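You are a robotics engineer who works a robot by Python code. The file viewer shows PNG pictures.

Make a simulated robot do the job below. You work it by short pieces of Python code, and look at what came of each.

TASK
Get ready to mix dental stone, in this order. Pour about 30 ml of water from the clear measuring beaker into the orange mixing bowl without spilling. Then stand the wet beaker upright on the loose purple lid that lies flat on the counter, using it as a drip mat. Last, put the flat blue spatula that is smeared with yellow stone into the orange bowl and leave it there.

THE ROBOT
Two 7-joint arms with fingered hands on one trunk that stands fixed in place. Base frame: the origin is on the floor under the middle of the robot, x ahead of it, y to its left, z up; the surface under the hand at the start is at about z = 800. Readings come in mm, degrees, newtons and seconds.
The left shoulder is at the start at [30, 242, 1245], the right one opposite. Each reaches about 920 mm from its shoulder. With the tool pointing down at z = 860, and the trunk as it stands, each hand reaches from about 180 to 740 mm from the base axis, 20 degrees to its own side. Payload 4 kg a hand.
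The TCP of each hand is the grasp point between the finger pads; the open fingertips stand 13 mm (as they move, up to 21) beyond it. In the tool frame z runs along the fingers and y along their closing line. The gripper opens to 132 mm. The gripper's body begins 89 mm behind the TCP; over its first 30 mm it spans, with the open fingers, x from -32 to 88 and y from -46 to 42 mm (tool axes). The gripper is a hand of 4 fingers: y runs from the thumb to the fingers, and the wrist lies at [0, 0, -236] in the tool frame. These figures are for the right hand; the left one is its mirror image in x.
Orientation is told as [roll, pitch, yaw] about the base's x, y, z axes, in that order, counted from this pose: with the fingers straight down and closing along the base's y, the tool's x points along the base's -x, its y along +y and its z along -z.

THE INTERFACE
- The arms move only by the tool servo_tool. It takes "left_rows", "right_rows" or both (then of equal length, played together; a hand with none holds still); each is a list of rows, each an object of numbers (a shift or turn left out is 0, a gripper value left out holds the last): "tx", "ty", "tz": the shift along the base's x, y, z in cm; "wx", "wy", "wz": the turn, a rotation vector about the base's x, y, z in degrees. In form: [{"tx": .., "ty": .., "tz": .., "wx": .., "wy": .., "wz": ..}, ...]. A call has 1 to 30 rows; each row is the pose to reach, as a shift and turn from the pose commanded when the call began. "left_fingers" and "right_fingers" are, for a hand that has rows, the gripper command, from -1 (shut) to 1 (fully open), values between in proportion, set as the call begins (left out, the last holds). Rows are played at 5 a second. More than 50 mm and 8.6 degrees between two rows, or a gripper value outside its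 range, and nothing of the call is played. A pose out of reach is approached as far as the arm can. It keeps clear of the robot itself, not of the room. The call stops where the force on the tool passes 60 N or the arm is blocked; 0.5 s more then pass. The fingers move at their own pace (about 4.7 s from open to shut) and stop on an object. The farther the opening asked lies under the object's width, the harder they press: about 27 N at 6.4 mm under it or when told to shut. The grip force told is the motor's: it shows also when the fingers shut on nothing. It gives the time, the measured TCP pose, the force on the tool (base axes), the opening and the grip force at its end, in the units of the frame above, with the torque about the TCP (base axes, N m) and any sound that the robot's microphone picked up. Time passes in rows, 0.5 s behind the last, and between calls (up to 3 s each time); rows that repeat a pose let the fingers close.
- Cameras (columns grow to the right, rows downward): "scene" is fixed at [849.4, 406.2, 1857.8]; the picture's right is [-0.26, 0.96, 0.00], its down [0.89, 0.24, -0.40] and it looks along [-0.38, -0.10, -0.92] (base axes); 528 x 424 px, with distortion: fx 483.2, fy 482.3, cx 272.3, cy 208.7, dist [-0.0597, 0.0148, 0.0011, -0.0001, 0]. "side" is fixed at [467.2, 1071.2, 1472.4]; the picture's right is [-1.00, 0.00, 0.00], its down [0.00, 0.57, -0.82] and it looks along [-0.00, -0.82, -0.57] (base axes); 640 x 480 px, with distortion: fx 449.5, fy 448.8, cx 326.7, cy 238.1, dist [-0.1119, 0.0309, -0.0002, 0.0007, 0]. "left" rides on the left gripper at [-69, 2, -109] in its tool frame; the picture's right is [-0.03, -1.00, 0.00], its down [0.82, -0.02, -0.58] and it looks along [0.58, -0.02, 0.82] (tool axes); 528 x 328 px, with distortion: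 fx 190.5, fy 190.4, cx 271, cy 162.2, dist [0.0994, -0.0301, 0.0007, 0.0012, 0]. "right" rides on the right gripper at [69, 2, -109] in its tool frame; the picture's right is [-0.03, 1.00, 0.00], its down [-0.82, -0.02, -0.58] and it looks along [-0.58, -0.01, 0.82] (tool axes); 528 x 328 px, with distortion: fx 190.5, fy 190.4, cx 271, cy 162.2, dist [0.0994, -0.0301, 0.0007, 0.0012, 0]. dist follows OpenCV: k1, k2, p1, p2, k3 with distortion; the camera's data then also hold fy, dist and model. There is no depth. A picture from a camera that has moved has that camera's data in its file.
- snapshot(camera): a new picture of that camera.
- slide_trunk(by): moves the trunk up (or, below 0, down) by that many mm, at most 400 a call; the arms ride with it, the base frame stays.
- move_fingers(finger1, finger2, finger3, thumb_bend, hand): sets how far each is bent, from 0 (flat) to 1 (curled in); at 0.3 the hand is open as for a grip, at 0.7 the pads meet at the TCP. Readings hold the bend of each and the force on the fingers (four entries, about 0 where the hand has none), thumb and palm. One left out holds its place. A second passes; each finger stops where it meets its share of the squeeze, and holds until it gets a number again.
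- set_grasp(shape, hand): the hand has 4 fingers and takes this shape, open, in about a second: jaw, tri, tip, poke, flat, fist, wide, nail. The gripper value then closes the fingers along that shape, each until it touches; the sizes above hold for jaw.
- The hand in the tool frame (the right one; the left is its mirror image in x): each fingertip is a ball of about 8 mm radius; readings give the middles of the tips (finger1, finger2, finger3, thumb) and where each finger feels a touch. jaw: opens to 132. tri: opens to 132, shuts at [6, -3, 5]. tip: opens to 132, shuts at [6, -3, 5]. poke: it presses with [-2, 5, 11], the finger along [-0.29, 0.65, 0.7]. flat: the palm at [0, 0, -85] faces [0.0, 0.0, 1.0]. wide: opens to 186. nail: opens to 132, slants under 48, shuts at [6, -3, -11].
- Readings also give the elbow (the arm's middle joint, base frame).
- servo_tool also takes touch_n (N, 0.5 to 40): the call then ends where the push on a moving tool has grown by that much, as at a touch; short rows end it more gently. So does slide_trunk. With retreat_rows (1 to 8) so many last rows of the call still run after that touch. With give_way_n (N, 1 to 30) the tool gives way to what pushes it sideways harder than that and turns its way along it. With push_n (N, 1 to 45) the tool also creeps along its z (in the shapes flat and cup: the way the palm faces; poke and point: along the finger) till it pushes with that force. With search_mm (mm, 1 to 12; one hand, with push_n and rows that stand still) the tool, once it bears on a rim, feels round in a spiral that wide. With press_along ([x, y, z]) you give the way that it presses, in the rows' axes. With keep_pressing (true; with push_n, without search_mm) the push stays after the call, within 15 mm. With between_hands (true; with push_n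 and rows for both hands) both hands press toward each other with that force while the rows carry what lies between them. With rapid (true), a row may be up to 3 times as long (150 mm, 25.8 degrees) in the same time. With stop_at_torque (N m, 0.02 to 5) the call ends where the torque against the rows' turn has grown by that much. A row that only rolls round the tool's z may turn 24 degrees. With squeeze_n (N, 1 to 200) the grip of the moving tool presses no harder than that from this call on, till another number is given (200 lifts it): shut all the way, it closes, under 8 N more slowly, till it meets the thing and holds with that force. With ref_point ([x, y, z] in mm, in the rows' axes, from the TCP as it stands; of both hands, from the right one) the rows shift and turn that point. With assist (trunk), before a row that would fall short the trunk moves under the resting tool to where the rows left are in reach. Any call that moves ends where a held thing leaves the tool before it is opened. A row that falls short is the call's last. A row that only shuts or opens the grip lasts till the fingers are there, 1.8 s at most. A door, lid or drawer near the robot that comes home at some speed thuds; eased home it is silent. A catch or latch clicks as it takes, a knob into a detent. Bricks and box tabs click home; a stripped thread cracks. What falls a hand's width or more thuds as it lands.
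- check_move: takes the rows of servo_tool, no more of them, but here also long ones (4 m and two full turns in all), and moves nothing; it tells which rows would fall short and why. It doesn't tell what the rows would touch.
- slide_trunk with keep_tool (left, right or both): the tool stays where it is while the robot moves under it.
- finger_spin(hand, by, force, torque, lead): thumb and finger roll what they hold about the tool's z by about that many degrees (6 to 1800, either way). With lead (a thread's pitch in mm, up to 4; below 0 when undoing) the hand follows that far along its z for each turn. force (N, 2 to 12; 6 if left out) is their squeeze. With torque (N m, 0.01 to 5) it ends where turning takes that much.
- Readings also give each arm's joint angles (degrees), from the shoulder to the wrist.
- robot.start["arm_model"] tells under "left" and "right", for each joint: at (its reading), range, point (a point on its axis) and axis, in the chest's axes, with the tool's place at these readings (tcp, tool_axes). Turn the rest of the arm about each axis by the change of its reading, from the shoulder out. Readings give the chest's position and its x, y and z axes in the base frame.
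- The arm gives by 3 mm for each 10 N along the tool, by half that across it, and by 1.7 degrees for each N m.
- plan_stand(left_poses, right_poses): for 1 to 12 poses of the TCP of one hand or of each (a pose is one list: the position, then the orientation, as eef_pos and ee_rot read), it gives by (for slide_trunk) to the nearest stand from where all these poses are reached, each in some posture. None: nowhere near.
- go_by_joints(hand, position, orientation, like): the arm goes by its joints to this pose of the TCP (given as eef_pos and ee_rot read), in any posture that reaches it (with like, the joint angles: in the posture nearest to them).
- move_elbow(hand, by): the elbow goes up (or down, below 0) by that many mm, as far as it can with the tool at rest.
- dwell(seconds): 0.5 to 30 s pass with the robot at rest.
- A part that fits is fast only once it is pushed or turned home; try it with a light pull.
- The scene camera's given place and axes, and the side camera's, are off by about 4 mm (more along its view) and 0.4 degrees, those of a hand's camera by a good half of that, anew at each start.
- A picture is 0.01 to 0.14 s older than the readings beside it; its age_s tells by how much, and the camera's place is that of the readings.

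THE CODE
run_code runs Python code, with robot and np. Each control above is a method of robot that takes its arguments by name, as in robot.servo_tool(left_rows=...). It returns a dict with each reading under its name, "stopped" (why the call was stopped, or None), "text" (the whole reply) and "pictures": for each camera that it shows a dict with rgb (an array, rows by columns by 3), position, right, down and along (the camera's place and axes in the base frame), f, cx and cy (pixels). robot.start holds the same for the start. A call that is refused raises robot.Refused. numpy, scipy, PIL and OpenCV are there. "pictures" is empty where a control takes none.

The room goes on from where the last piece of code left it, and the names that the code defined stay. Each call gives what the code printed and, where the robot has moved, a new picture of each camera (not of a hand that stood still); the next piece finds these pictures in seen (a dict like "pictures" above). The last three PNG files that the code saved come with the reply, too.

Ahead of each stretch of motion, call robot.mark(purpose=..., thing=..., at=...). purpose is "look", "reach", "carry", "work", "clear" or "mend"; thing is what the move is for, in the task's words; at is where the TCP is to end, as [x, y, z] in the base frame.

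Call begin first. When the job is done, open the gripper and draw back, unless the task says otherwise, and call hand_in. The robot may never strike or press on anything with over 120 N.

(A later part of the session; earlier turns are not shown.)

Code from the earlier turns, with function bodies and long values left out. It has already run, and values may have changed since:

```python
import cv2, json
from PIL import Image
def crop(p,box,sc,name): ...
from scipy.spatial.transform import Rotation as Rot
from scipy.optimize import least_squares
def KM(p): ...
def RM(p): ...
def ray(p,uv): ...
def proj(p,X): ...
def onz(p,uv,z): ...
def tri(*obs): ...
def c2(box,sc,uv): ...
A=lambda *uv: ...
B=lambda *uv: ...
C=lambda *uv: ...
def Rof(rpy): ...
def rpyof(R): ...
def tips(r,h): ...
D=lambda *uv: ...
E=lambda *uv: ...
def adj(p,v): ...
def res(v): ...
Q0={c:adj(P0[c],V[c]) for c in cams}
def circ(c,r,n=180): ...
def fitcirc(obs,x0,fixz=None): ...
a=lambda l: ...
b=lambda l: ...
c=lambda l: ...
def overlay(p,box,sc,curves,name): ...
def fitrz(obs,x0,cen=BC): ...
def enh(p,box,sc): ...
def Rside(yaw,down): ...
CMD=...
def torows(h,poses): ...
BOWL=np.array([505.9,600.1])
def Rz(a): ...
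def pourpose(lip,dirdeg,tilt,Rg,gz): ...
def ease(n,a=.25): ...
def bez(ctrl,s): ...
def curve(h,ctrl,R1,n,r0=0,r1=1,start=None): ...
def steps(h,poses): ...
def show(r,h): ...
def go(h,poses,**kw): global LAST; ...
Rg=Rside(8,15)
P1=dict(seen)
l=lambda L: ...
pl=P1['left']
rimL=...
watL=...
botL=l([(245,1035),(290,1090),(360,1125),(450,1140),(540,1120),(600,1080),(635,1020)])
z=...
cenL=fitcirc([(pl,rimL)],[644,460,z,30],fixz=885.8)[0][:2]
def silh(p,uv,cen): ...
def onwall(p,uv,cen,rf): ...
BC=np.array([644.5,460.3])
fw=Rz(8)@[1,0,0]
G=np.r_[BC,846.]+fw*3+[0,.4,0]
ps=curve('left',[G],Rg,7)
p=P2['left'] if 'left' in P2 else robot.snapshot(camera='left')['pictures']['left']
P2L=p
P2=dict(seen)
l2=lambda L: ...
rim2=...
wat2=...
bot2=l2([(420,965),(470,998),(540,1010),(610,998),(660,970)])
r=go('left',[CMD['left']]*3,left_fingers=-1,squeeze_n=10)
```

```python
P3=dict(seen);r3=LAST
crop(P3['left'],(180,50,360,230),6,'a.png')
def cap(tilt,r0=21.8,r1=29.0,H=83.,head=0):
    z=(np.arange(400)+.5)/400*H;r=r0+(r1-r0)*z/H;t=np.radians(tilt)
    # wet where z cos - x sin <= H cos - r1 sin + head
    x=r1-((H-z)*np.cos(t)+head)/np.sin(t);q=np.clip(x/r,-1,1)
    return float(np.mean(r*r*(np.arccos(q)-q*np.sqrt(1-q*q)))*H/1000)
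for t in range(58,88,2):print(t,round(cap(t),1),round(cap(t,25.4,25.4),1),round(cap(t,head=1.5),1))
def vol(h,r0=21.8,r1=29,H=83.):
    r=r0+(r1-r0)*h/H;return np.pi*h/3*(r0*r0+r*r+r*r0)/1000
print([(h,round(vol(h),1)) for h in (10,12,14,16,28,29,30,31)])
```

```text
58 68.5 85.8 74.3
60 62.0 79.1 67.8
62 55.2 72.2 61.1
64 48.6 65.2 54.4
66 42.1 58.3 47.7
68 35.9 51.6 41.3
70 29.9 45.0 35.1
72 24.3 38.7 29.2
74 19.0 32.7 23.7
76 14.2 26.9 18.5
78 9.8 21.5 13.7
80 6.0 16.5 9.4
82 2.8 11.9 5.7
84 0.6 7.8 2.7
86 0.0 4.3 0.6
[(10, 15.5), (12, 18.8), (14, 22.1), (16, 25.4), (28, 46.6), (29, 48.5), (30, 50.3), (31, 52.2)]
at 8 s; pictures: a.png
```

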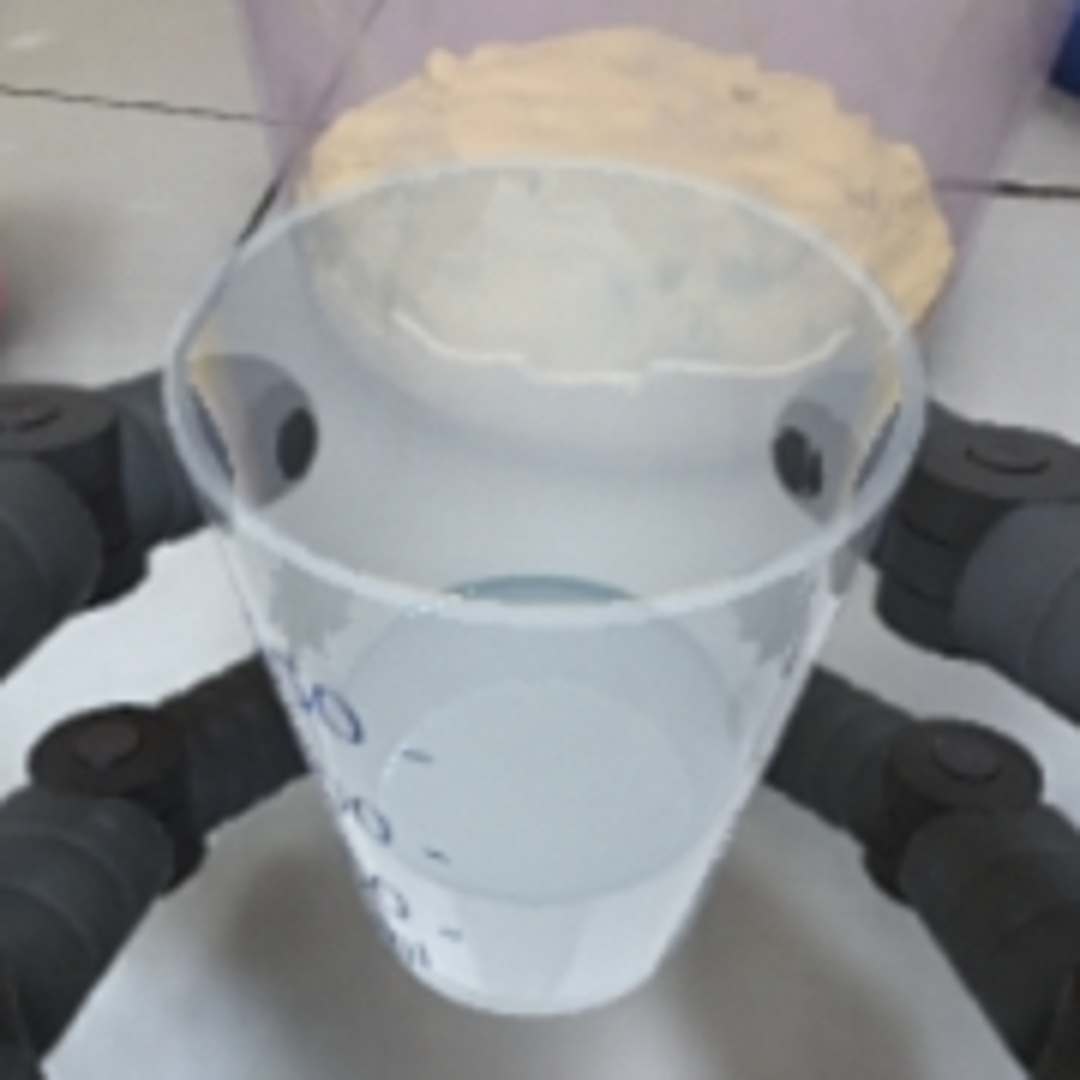

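```python
def adjh(p,v):
    # correction in the camera's own axes
    q=dict(p);M=RM(p);U,_,Vt=np.linalg.svd(M);M=U@Vt
    q['position']=p['position']+v[:3]@M
    M2=Rot.from_rotvec(np.radians(v[3:6])).as_matrix().T@M
    for k,m in zip(('right','down','along'),M2): q[k]=m
    return q
def cres(p,uvs,cen,ax,r):
    # signed pixel distance of points to a projected circle
    ax=np.array(ax,float);ax/=np.linalg.norm(ax);e1=np.cross(ax,[0.01,1,0.02]);e1/=np.linalg.norm(e1);e2=np.cross(ax,e1)
    t=np.linspace(0,2*np.pi,361);U=proj(p,np.array(cen)+r*(np.outer(np.cos(t),e1)+np.outer(np.sin(t),e2)))
    out=[]
    for u in uvs:
        m=(U[1:]+U[:-1])/2;i=np.argmin(np.linalg.norm(m-u,axis=1));d=U[i+1]-U[i];d/=np.linalg.norm(d);w=u-m[i];out.append(d[0]*w[1]-d[1]*w[0])
    return out
rimS=a([(520,180),(650,205),(770,315),(822,480),(790,620),(700,720),(630,770),(500,790),(330,725),(230,560),(240,390),(330,250),(420,195)])
rimD=b([(480,102),(600,130),(690,230),(680,320),(600,405),(500,447),(380,460),(260,435),(190,360),(183,300),(205,245),(280,168),(370,122)])
watS=a([(450,348),(560,365),(660,450),(705,570),(680,680),(240,550),(275,450),(350,375)])
watD=b([(290,620),(315,545),(370,495),(430,468),(320,695),(380,735),(470,750),(560,735)])
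mk1=l([(331,666),(343,834),(353,981)]);mk2=l2([(435,735),(449,838),(462,922)])
Z=[0,0,1]
def f(v):
    q1,q2=adjh(pl,v[:6]),adjh(P2L,v[:6]);x,y,zr,rr,zw,rw,zb,rb=v[6:14];o=v[14:17];r=list(v[:3]/2)+list(v[3:6]/.2)+list(o/1.5)+[(zb-800.5)/1]
    for q,u1,u2,u3 in((q1,rimL,watL,botL),(q2,rim2,wat2,bot2)):
        r+=list(np.r_[cres(q,u1,[x,y,zr],Z,rr),cres(q,u2,[x,y,zw],Z,rw),cres(q,u3,[x,y,zb],Z,rb)]/.4)
    for q,u1,u2 in((Q0['scene'],rimS,watS),(Q0['side'],rimD,watD)):
        r+=list(np.r_[cres(q,u1,o+[x,y,zr],Z,rr),cres(q,u2,o+[x,y,zw],Z,rw)]/.4)
    return np.array(r)
s=least_squares(f,np.r_[np.zeros(6),644,460,885.8,30,832.6,24.4,800.7,23.5,0,0,0],diff_step=None,x_scale=1.)
np.set_printoptions(precision=2);print(s.x,np.sqrt(np.mean(s.fun**2)))
VL=s.x[:6];bx,by,zr,rr,zw,rw,zb,rb=s.x[6:14]
MK=np.array([tri((adjh(pl,VL),u),(adjh(P2L,VL),v))[0] for u,v in zip(mk1,mk2)])-[bx,by,zb];print(MK)
def fitpose(p,rimu,botu,mku,x0,Rb0):
    q=adjh(p,VL)
    def f(v):
        Rb=Rot.from_rotvec(v[3:],degrees=True).as_matrix()@Rb0;o=x0+v[:3]
        r=cres(q,rimu,o+Rb[:,2]*(zr-zb),Rb[:,2],rr)+cres(q,botu,o,Rb[:,2],rb)
        for m,u in zip(MK,mku):
            if u is not None:r+=list(proj(q,o+Rb@m)[0]-u)
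        return np.array(r+[v[5]*.01])
    s=least_squares(f,np.zeros(6));return x0+s.x[:3],Rot.from_rotvec(s.x[3:],degrees=True).as_matrix()@Rb0,s.x,np.sqrt(np.mean(s.fun**2))
print(fitpose(P2L,rim2,bot2,mk2,np.array([bx,by,zb]),np.eye(3))[2:])
rim3=l2([(540,160),(680,178),(800,228),(880,305),(916,400),(890,480),(820,548),(700,600),(560,618),(420,603),(300,558),(210,485),(172,390),(195,305),(280,220),(400,174)])
bot3=l2([(412,970),(465,1003),(535,1016),(605,1003),(655,972)]);mk3=l2([(417,755),(437,855),(451,935)])
o3_,Rb3,dv,e=fitpose(P3['left'],rim3,bot3,mk3,np.array([bx,by,zb]),np.eye(3));print(o3_,dv,e)
```

```text
[  0.45   1.8    0.38   0.25  -0.01  -0.07 644.45 460.19 885.38  30.11
 832.5   24.24 801.    23.45  -0.64  -0.29   0.32] 0.7953185037745963
[[-28.38   6.07  63.54]
 [-26.56   5.94  44.4 ]
 [-24.98   5.64  24.38]]
(array([-0.06, -0.06,  0.24, -0.02, -0.08, -0.43]), np.float64(0.306828362812801))
[643.42 461.22 801.42] [-1.03  1.04  0.42  0.05 -1.2  -0.08] 0.22819172805824325
at 8 s; pictures: none, as the robot has not moved
```

```python
np.set_printoptions(precision=1)
pT=np.array(r3['left_eef_pos']);RT=Rof(r3['left_ee_rot'])
oT=RT.T@(o3_-pT);RbT=RT.T@Rb3;Hh=zr-zb
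print(oT)
def tcp_from_beaker(o,Rb):
    R=Rb@RbT.T;return (np.array(o)-R@oT,R)
dirv=Rz(8)@[1,0,0];axv=np.cross(Z,dirv)
def pp(tilt,lipz,back=18):
    T=Rot.from_rotvec(axv*tilt,degrees=True).as_matrix();lip=np.r_[BOWL,lipz]-dirv*back
    return tcp_from_beaker(lip-T@(dirv*30+[0,0,Hh]),T)
bk=np.vstack([circ([0,0,h],23.5+7.3*h/Hh,36) for h in np.linspace(0,Hh,12)])
def seg(a_,b_,r,n=8): return np.c_[np.linspace(a_,b_,n),np.full(n,r)]
def handpts(w):
    o=[]
    for sx in(-18,18):
        for sy in(-1,1):
            o+=[seg([sx,sy*w,5],[sx,sy*(w+5),-20],10),seg([sx,sy*(w+5),-20],[sx,sy*(w+18),-50],13),seg([sx,sy*(w+18),-50],[sx,sy*30,-95],14)]
    o+=[seg([0,-12,-115],[0,12,-115],42),seg([0,0,-130],[0,0,-236],45)]
    return np.vstack(o)
bowlpts=np.vstack([circ([*BOWL,z],r,90) for z,r in((886.5,64),(875,63),(860,60),(840,54),(820,45))])
tubpts=np.vstack([circ([794.5,464,z],66+18*(z-800)/189,90) for z in np.linspace(800,989,15)])
from scipy.spatial import cKDTree
tb,tt=cKDTree(bowlpts),cKDTree(tubpts)
def clear(poses):
    H=handpts(32)
    for p,R in poses:
        X=p+R@oT+bk@(R@RbT).T;Y=p+H[:,:3]@R.T
        print(p,'tilt %.0f'%np.degrees(np.arccos((R@RbT)[2,2])),'beaker-bowl %.0f hand-bowl %.0f beaker-tub %.0f low %.0f'%(tb.query(X)[0].min(),(tb.query(Y)[0]-H[:,3]).min(),tt.query(X)[0].min(),X[:,2].min()))
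pe,Re=pp(50,936)
ps=curve('left',[G+[0,0,130],G+[-40,0,160],pe+[0,-10,70],pe],Re,24,.5,1)
print(steps('left',ps));clear(ps)
clear([pp(60,922),pp(64,918),pp(74,912)])
print(robot.check_move(left_rows=torows('left',ps+[pp(60,922),pp(80,912)]))['text'])
```

```text
[46.4  0.4  8.1]
(np.float64(22.09736780871231), np.float64(5.699664429230333))
[647.5 461.1 848.4] tilt 1 beaker-bowl 100 hand-bowl 40 beaker-tub 48 low 801
[647.4 461.1 855.5] tilt 1 beaker-bowl 100 hand-bowl 40 beaker-tub 47 low 808
[647.  461.2 866.7] tilt 1 beaker-bowl 100 hand-bowl 40 beaker-tub 47 low 819
[646.  461.3 881.4] tilt 1 beaker-bowl 101 hand-bowl 43 beaker-tub 46 low 834
[643.8 461.8 898.6] tilt 1 beaker-bowl 101 hand-bowl 46 beaker-tub 47 low 851
[639.5 463.1 917.2] tilt 1 beaker-bowl 99 hand-bowl 48 beaker-tub 49 low 870
[632.8 465.5 934.6] tilt 1 beaker-bowl 94 hand-bowl 53 beaker-tub 54 low 887
[623.9 469.3 949.2] tilt 1 beaker-bowl 87 hand-bowl 58 beaker-tub 62 low 902
[612.9 474.6 961.2] tilt 1 beaker-bowl 80 hand-bowl 63 beaker-tub 74 low 914
[599.9 481.3 970.6] tilt 1 beaker-bowl 72 hand-bowl 68 beaker-tub 88 low 923
[585.1 489.6 977.7] tilt 1 beaker-bowl 64 hand-bowl 71 beaker-tub 104 low 930
[568.7 499.2 982.5] tilt 1 beaker-bowl 57 hand-bowl 72 beaker-tub 122 low 935
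[551.3 510.  985.2] tilt 4 beaker-bowl 54 hand-bowl 70 beaker-tub 139 low 937
[533.1 521.8 985.7] tilt 10 beaker-bowl 51 hand-bowl 72 beaker-tub 155 low 936
[514.9 534.1 984.1] tilt 16 beaker-bowl 48 hand-bowl 75 beaker-tub 172 low 934
[497.1 546.6 980.5] tilt 22 beaker-bowl 44 hand-bowl 70 beaker-tub 189 low 930
[480.5 558.8 974.9] tilt 27 beaker-bowl 39 hand-bowl 64 beaker-tub 205 low 925
[466.  570.  967.1] tilt 33 beaker-bowl 32 hand-bowl 56 beaker-tub 220 low 918
[455.3 578.8 958.1] tilt 38 beaker-bowl 24 hand-bowl 47 beaker-tub 232 low 910
[448.8 584.7 949.4] tilt 42 beaker-bowl 21 hand-bowl 41 beaker-tub 240 low 903
[445.5 588.1 941.8] tilt 46 beaker-bowl 19 hand-bowl 35 beaker-tub 245 low 896
[444.2 589.9 935.8] tilt 48 beaker-bowl 17 hand-bowl 31 beaker-tub 247 low 891
[443.9 590.7 932.1] tilt 50 beaker-bowl 14 hand-bowl 29 beaker-tub 247 low 888
[443.9 590.9 930.8] tilt 50 beaker-bowl 14 hand-bowl 28 beaker-tub 248 low 887
[443.6 590.8 924.6] tilt 60 beaker-bowl 12 hand-bowl 26 beaker-tub 248 low 885
[443.9 590.9 923.8] tilt 64 beaker-bowl 12 hand-bowl 26 beaker-tub 247 low 887
[445.6 591.1 925.4] tilt 74 beaker-bowl 16 hand-bowl 25 beaker-tub 245 low 895
every row is in reach
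left fingertips at the last pose, as now bent (base frame): [[460.0, 626.0, 924.0], [424.0, 621.0, 928.0], [433.0, 560.0, 928.0], [469.0, 564.0, 924.0]]
at 8 s; pictures: scene, side
```

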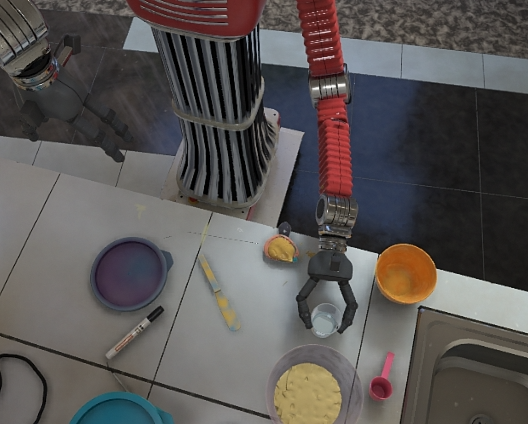

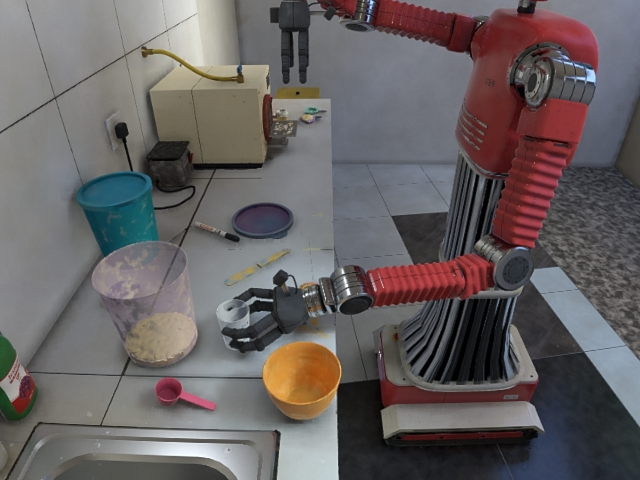

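```python
ps=curve('left',[G+[0,0,130],G+[-40,0,160],pe+[0,-10,70],pe],Re,28,.5,1)
robot.mark(purpose='carry',thing='clear measuring beaker to the orange mixing bowl',at=list(map(float,pe)))
r4=go('left',ps)
```

```text
stopped None t 14.2
left_eef_pos: [444.8, 592.0, 932.3]
left_ee_rot: [-0.1, -23.6, 8.0]
left_ft_force: [0.4, -0.5, -0.1]
left_wrist_torque: [-0.01, -0.03, -0.01]
left_width: 47.6
left_gripper_force: 9.8
left_shape: jaw
left_bend: [0.55, 0.56, 0.57, 0.56]
left_finger forces: [8.2, 9.0, 8.6, 0.0, 8.4, 0.1]
left_fingertips: [[-18.2, 32.5, 5.4], [17.3, 32.2, 4.7], [18.0, -29.8, 5.5], [-18.1, -31.2, 5.7]]
left_touch: [[-17.6, 28.0, 1.7], [17.0, 27.1, 5.4], [18.5, -25.0, 5.0], [-17.8, -27.7, -1.8]]
left_joint angles: [2.6, 47.0, 26.5, 102.8, -131.7, 94.8, -90.8]
left_elbow: [61.9, 510.2, 1013.6]
left joints allow a turn about the tool's z of: [100.0, -290.0]
trunk travel left (down, up): [-471.0, 285.0]
chest position: [11.3, -0.5, 1244.0]
cmd [443.9 590.9 930.8] [ -0.1 -23.7   7.9]
at 14 s; pictures: scene, left, side
```

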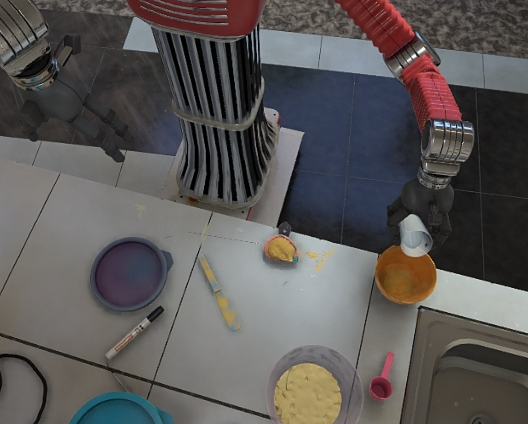

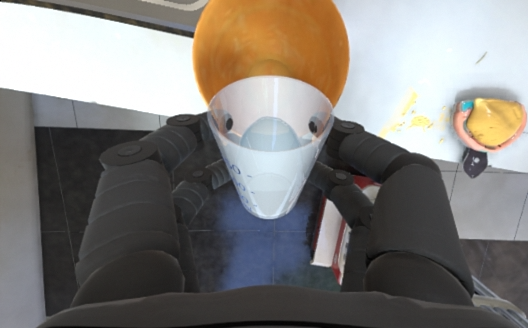

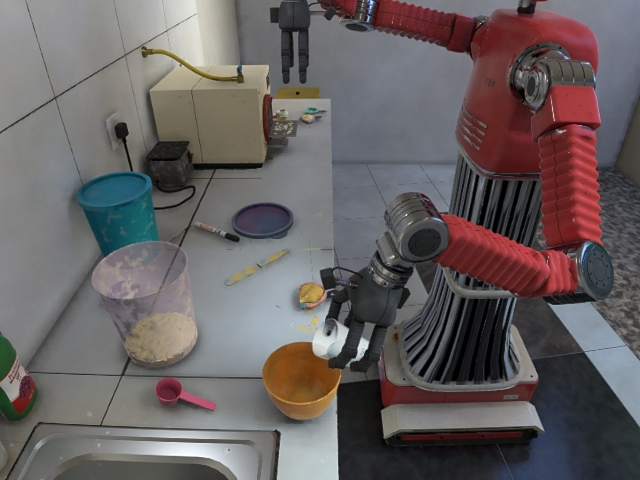

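```python
P4=dict(seen)
def beaker_now(r):
    p=np.array(r['left_eef_pos']);R=Rof(r['left_ee_rot']);return p+R@oT,R@RbT
# beaker pose fixed in the camera frame
q3=adjh(P3['left'],VL);oC=RM(q3)@(o3_-q3['position']);RbC=RM(q3)@Rb3
def beaker_cam(p):
    q=adjh(p,VL);return q,q['position']+RM(q).T@oC,RM(q).T@RbC
FL=2.0;r0_,r1_=21.7,28.8
def rin(h): return r0_+(r1_-r0_)*(h-FL)/(Hh-FL)
gh=(np.arange(300)+.5)/300*(Hh-FL)+FL
def volz(o,Rb,zl):
    n=Rb[2];s_=np.hypot(n[0],n[1]);r=rin(gh);q=np.clip((o[2]+gh*n[2]-zl)/max(s_,1e-6)/r,-1,1)
    return float(np.mean(r*r*(np.arccos(q)-q*np.sqrt(1-q*q)))*(Hh-FL)/1000)
from scipy.optimize import brentq
def wline(o,Rb,Vv):
    zl=brentq(lambda z:volz(o,Rb,z)-Vv,o[2]-60,o[2]+100);pts=[]
    for t in np.linspace(0,2*np.pi,181):
        e=np.array([np.cos(t),np.sin(t),0]);X=lambda h:o+Rb@(e*rin(h)+[0,0,h]);h=FL+(zl-X(FL)[2])/(X(Hh)[2]-X(FL)[2])*(Hh-FL)
        pts.append(X(np.clip(h,FL,Hh)))
    return np.array(pts),zl
def wov(p,Vs,name,box=(180,50,360,230),sc=6):
    q,o,Rb=beaker_cam(p);cv=[(o+circ([0,0,Hh],rr)@Rb.T,(255,0,0))]+[(o+Rb@m,(255,0,0)) for m in MK]
    for Vv,col in zip(Vs,[(0,160,0),(0,0,255),(255,0,255)]):cv.append((wline(o,Rb,Vv)[0],col))
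    overlay(q,box,sc,cv,name);print('tilt',np.degrees(np.arccos(Rb[2,2])),'lip',o+Rb@(dirv*30+[0,0,Hh]))
crop(P4['left'],(180,50,360,230),6,'a.png');wov(P4['left'],(40,50,60),'b.png')
crop(P4['scene'],(360,190,460,310),9,'c.png')
```

```text
tilt 49.87802906292102 lip [489.  599.  938.2]
at 14 s; pictures: a.png, b.png, c.png
```

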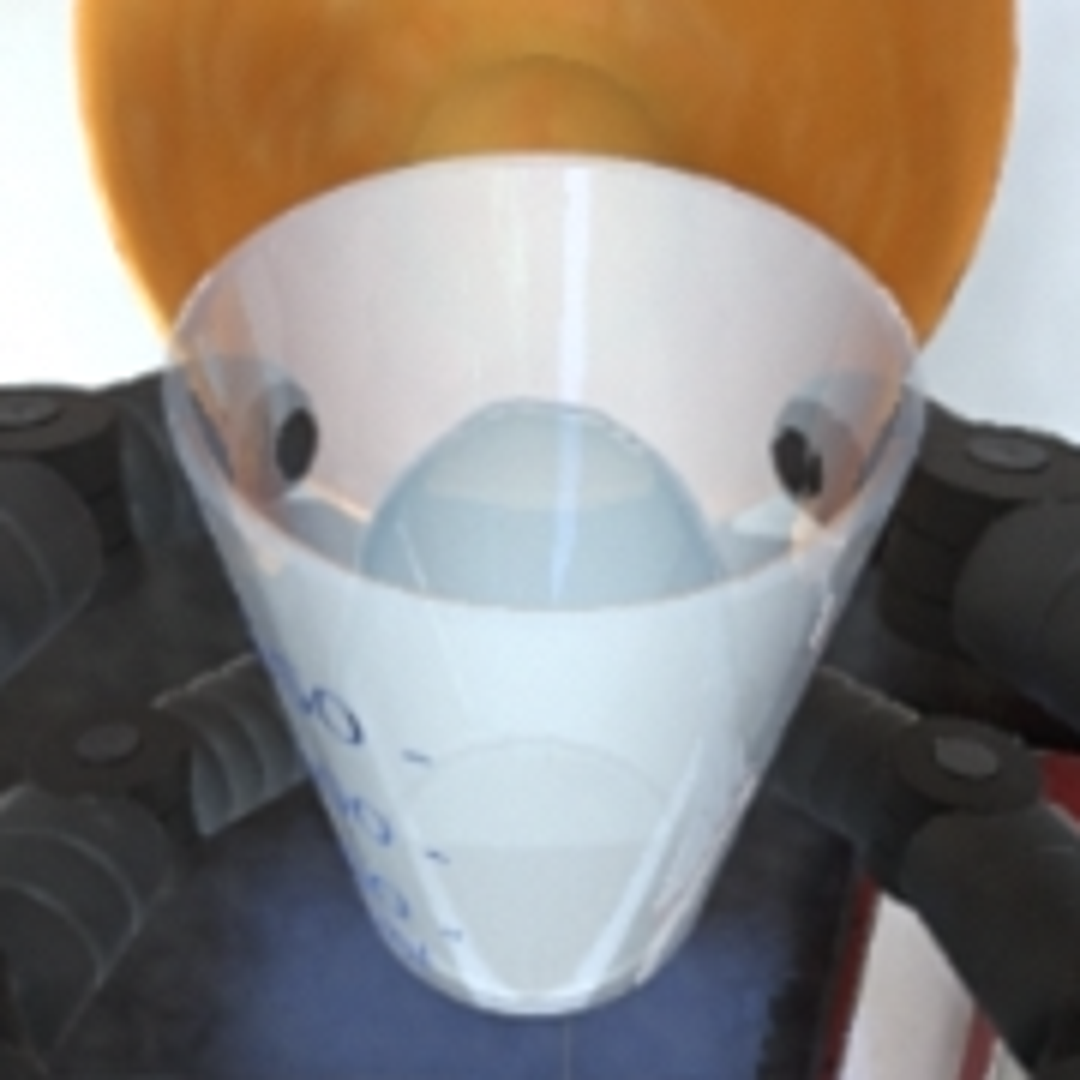

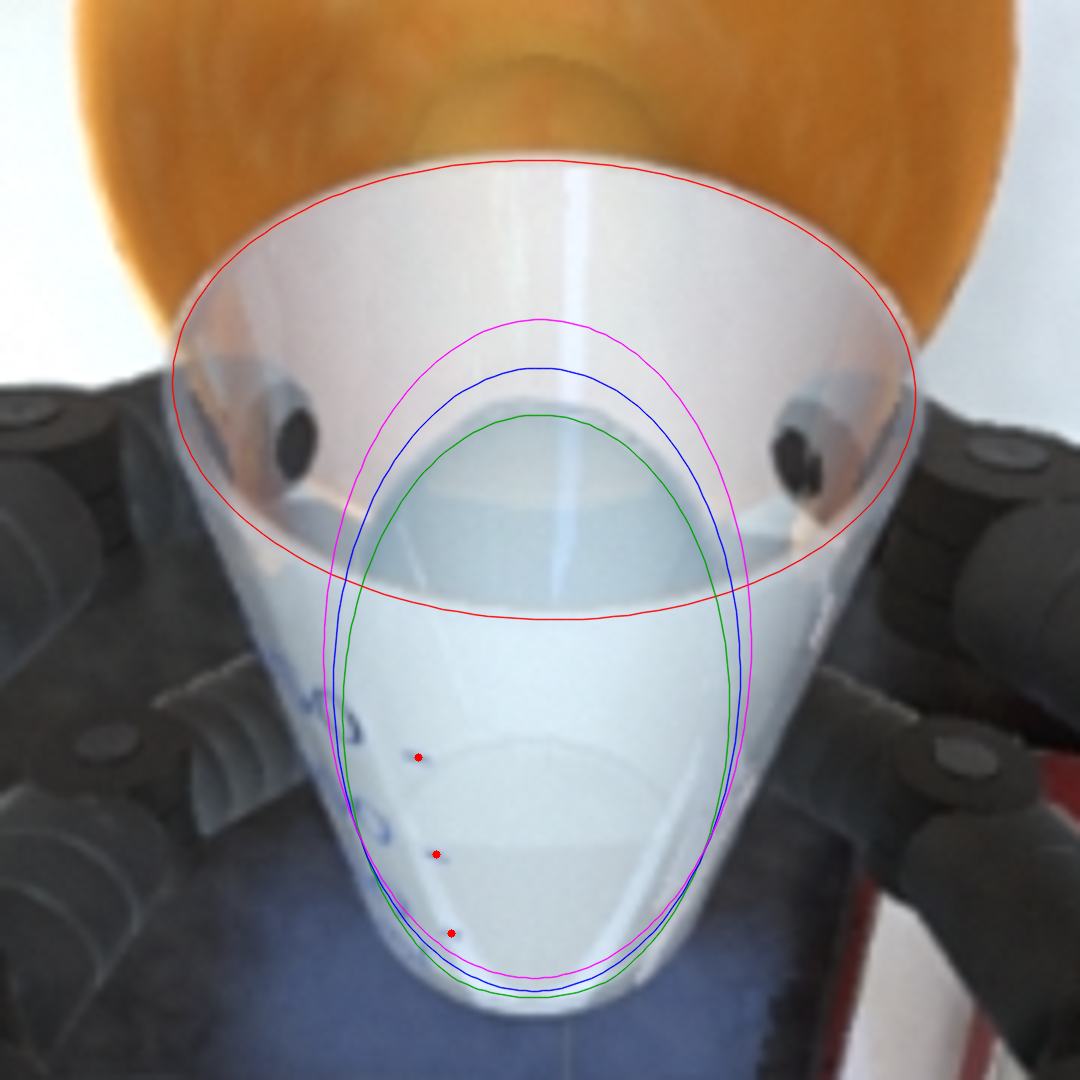

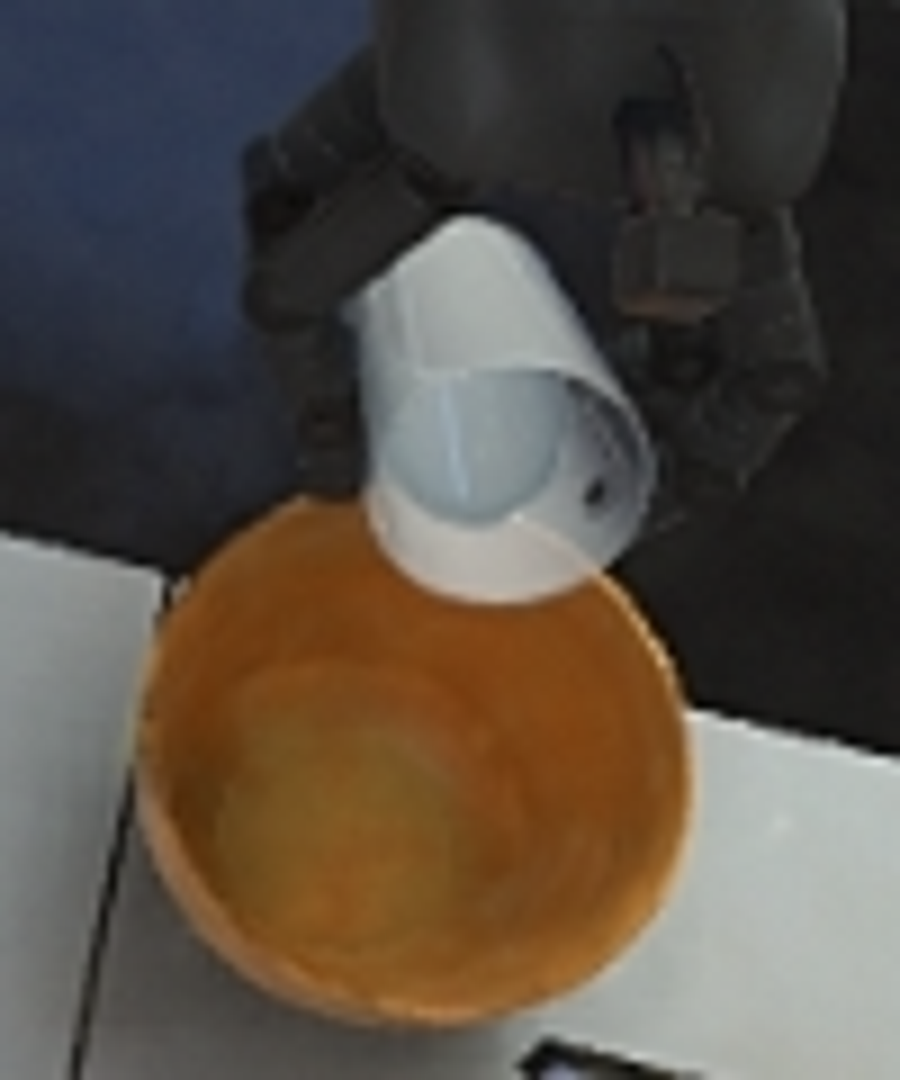

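```python
rs=robot.snapshot(camera='left');p=rs['pictures']['left'];print(rs.get('t'),np.abs(p['rgb'].astype(int)-P4['left']['rgb']).mean())
wov(P3['left'],(40,50,60),'a.png',(225,130,315,225),11)
enh(p,(225,105,315,225),10).save('b.png')
g=cv2.cvtColor(np.array(crop(p,(225,105,315,225),10,'c.png')),cv2.COLOR_RGB2LAB).astype(float)
Image.fromarray(np.clip((g[...,0]-195)*6,0,255).astype(np.uint8)).save('c.png')
```

```text
None 8.419932942227149
tilt 1.2023887141761225 lip [671.4 465.3 886.4]
at 15 s; pictures: a.png, b.png, c.png
```

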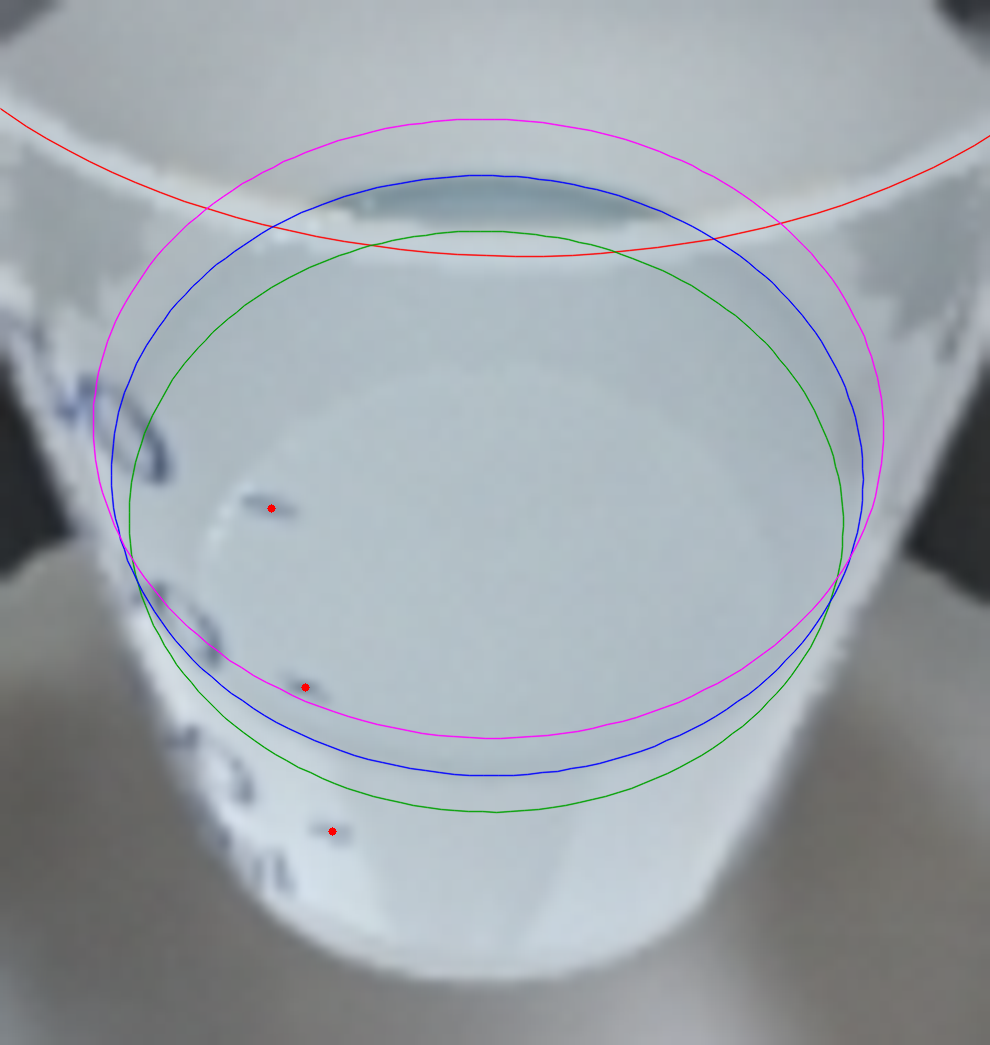

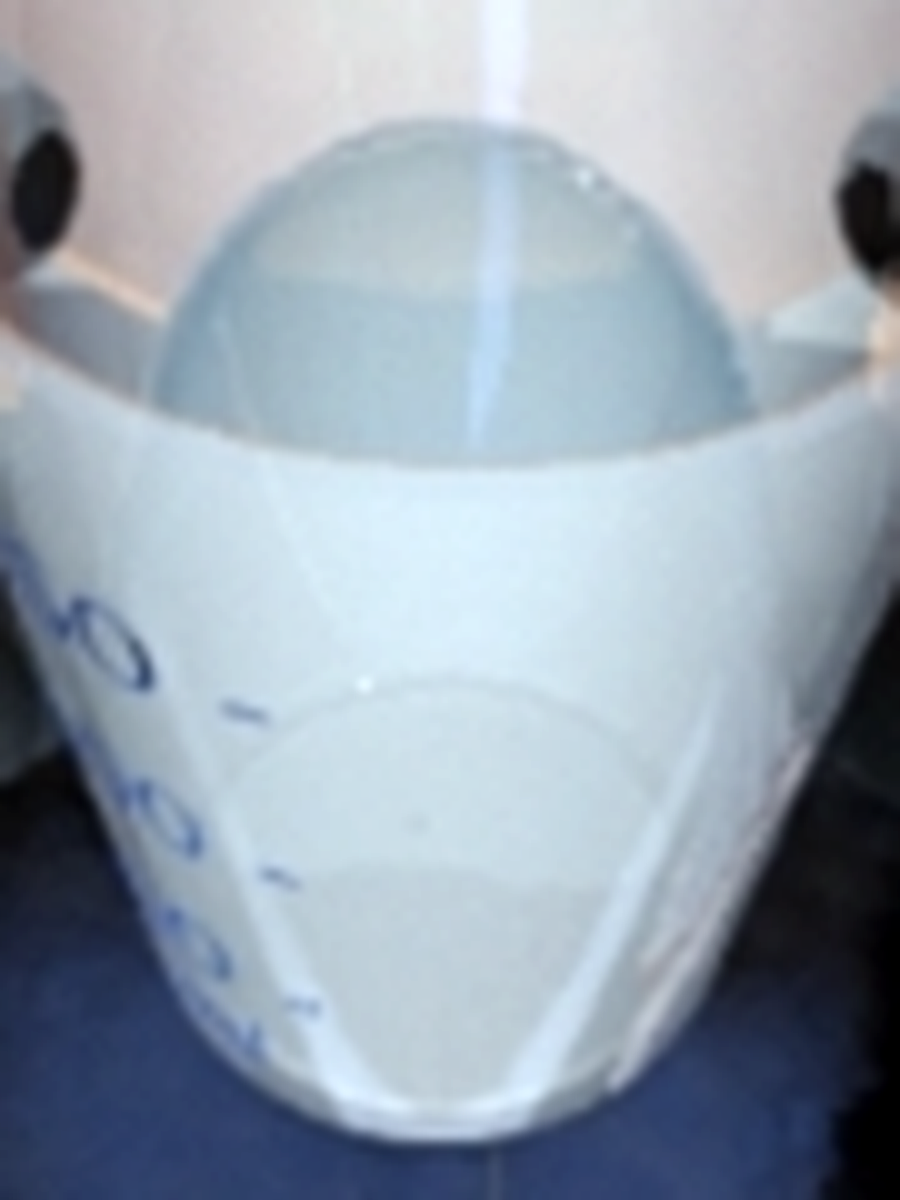

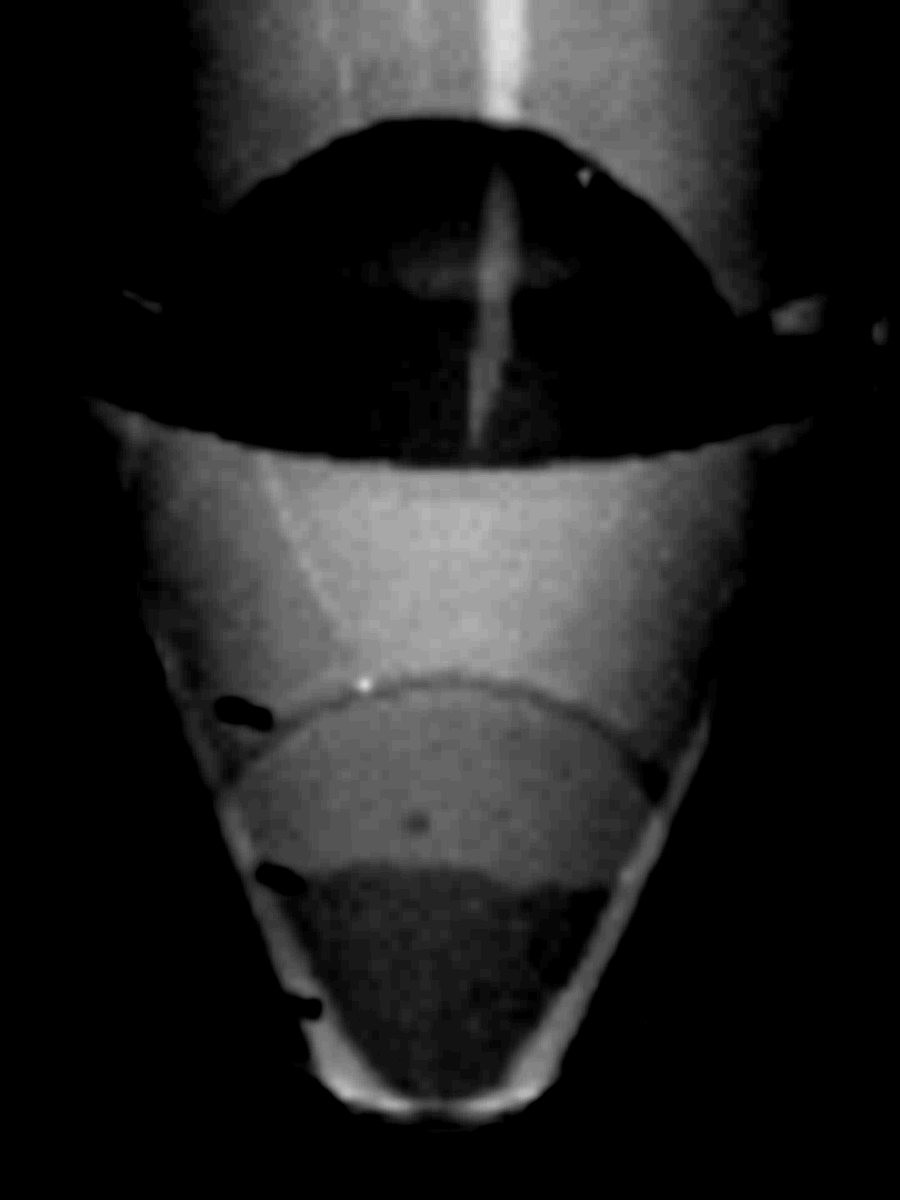

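```python
P4b=p
def edgepts(p,c0,angs,rmax=40,rmin=8):
    im=p['rgb'].astype(np.float32);g=cv2.GaussianBlur(im[...,0],(0,0),.6);out=[]
    from scipy.ndimage import map_coordinates as mc
    for an in np.radians(angs):
        d=np.array([np.sin(an),-np.cos(an)]);t=np.arange(rmin,rmax,.1);U=np.array(c0)+t[:,None]*d;v=mc(g,[U[:,1],U[:,0]],order=3);i=np.argmax(np.gradient(v));out.append(U[i])
    return np.array(out)
ep=edgepts(p,(270,148),np.arange(-60,61,8),34,20);print(ep.T)
ep=np.vstack([ep,[c2((225,105),10,u) for u in [(150,400),(755,410),(120,550),(780,560)]]])
q,o,Rb=beaker_cam(p)
for Vv in (36,40,43,46,50,54):
    zl=wline(o,Rb,Vv)[1];X=(onz(q,ep,zl)-o)@Rb
    print(Vv,round(zl,1),'h',X[[8,0,16,18],2],'dr',np.hypot(X[:,0],X[:,1])-rin(X[:,2]))
```

```text
[[243.8 246.2 248.7 251.7 255.4 259.2 263.3 267.8 272.2 276.5 280.6 284.4
  287.5 290.7 293.2 295.2]
 [132.8 129.4 126.  122.8 120.5 118.2 116.6 116.4 116.5 117.4 118.9 120.9
  123.9 126.6 129.9 133.4]]
36 921.6 h [56.6 47.6 41.1 32.6] dr [2.4 2.3 2.4 2.5 2.3 2.4 2.4 2.2 2.2 2.2 2.3 2.4 2.3 2.5 2.5 2.4 1.6 2.2
 1.1 1.9]
40 923.1 h [57.6 48.6 42.2 33.8] dr [1.3 1.2 1.3 1.4 1.2 1.2 1.2 0.9 1.  1.  1.1 1.2 1.1 1.4 1.4 1.4 0.7 1.3
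 0.5 1.2]
43 924.1 h [58.2 49.3 43.  34.6] dr [0.6 0.5 0.5 0.5 0.3 0.3 0.3 0.  0.  0.1 0.2 0.4 0.3 0.6 0.6 0.6 0.1 0.7
 0.  0.8]
46 925.2 h [58.9 50.1 43.8 35.5] dr [-0.1 -0.3 -0.3 -0.3 -0.6 -0.6 -0.6 -0.9 -0.9 -0.8 -0.7 -0.5 -0.5 -0.2
 -0.1 -0.1 -0.5  0.1 -0.4  0.3]
50 926.6 h [59.7 51.  44.8 36.6] dr [-1.1 -1.3 -1.3 -1.3 -1.7 -1.7 -1.8 -2.  -2.  -2.  -1.8 -1.6 -1.6 -1.2
 -1.1 -1.  -1.3 -0.7 -0.9 -0.2]
54 928.0 h [60.6 52.  45.8 37.6] dr [-2.  -2.2 -2.3 -2.4 -2.8 -2.9 -2.9 -3.2 -3.2 -3.1 -2.9 -2.7 -2.7 -2.3
 -2.1 -2.  -2.  -1.4 -1.4 -0.7]
at 15 s; pictures: none, as the robot has not moved
```

```python
w0=robot.dwell(seconds=10);show(w0,'left')
```

```text
stopped None t 24.7
left_eef_pos: [444.9, 591.8, 932.3]
left_ee_rot: [-0.1, -23.7, 8.0]
left_ft_force: [0.5, 0.1, -0.9]
left_mean force: [0.02, 0.03, -0.72]
left_wrist_torque: [-0.01, -0.01, -0.03]
left_width: 47.3
left_gripper_force: 9.5
left_shape: jaw
left_bend: [0.55, 0.56, 0.56, 0.56]
left_finger forces: [8.0, 9.6, 8.4, 0.0, 9.3, 0.1]
left_fingertips: [[-18.2, 32.5, 5.4], [17.3, 32.2, 4.7], [17.7, -31.5, 4.9], [-18.1, -31.2, 5.7]]
left_touch: [[-17.9, 27.3, 2.2], [17.6, 25.6, 5.4], [18.0, -25.1, 5.1], [-17.8, -28.4, -1.7]]
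left_joint angles: [2.6, 47.0, 26.6, 102.8, -131.7, 94.7, -90.8]
left_elbow: [58.8, 508.7, 1014.7]
trunk travel left (down, up): [-471.0, 285.0]
chest position: [11.3, -0.5, 1244.0]
at 25 s; pictures: scene, side
```

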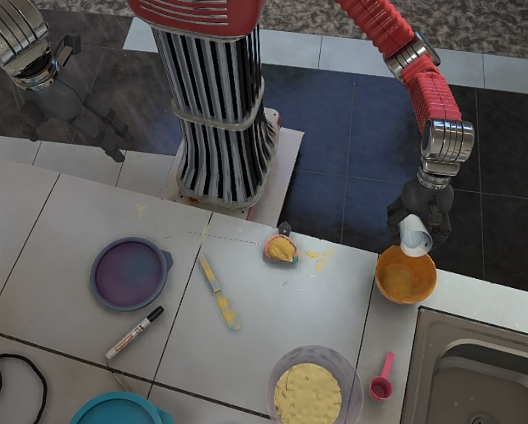

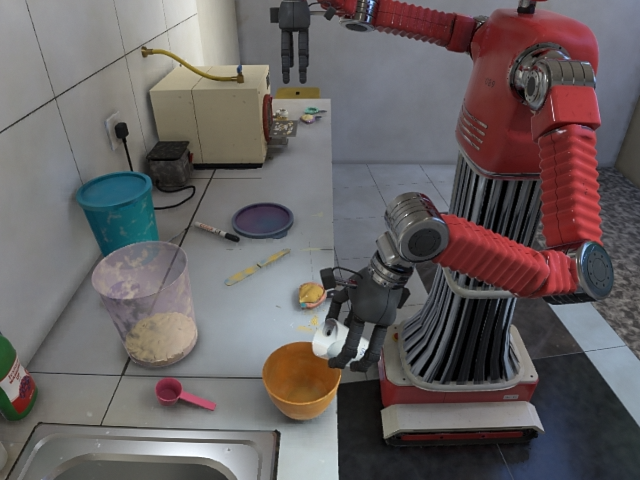

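```python
lipz=lambda t:np.interp(t,[50,60,64,74,90],[936,923,919,911,904])
backf=lambda t:np.interp(t,[50,75],[18,14])
PP=lambda t:pp(t,lipz(t),backf(t))
ts=[51.5,54,57,59.5,61.5,63,64.3,65.5,66.7,67.8,68.9,70,71,71.7,72]
ps=[PP(t) for t in ts];clear(ps[::4])
robot.mark(purpose='work',thing='pour about 30 ml of water into the orange mixing bowl',at=list(map(float,ps[-1][0])))
r5=go('left',ps)
p=robot.snapshot(camera='left')['pictures']['left'];P5L=p
crop(p,(180,20,360,230),5,'a.png');wov(p,(20,30,40),'b.png',(180,20,360,230),5)
```

```text
[444.  590.9 930. ] tilt 52 beaker-bowl 14 hand-bowl 28 beaker-tub 247 low 887
[445.6 591.1 925.3] tilt 62 beaker-bowl 13 hand-bowl 26 beaker-tub 246 low 887
[446.9 591.3 924.7] tilt 67 beaker-bowl 13 hand-bowl 26 beaker-tub 244 low 889
[448.3 591.5 924.6] tilt 71 beaker-bowl 13 hand-bowl 26 beaker-tub 243 low 892
stopped None t 28.2
left_eef_pos: [448.2, 591.4, 925.9]
left_ee_rot: [-0.4, -1.6, 8.0]
left_ft_force: [0.5, 0.1, -0.2]
left_wrist_torque: [0.02, 0.05, -0.02]
left_width: 47.3
left_gripper_force: 10.1
left_shape: jaw
left_bend: [0.55, 0.56, 0.56, 0.56]
left_finger forces: [8.0, 9.5, 8.3, 0.1, 9.3, 0.0]
left_fingertips: [[-18.2, 32.5, 5.4], [17.3, 32.2, 4.7], [17.7, -31.5, 4.9], [-18.1, -31.2, 5.7]]
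left_touch: [[-17.8, 26.4, 1.2], [18.1, 25.0, 5.0], [18.0, -24.8, 5.6], [-17.9, -28.4, -1.8]]
left_joint angles: [24.6, 64.0, -8.6, 84.5, -115.7, 100.6, -83.2]
left_elbow: [115.2, 558.6, 1108.2]
left joints allow a turn about the tool's z of: [90.0, -260.0]
trunk travel left (down, up): [-471.0, 285.0]
chest position: [12.0, -0.0, 1242.9]
cmd [448.6 591.5 924.5] [-0.1 -1.7  7.9]
tilt 71.98607047381562 lip [491.2 598.5 913.5]
at 28 s; pictures: scene, left, side, a.png, b.png
```

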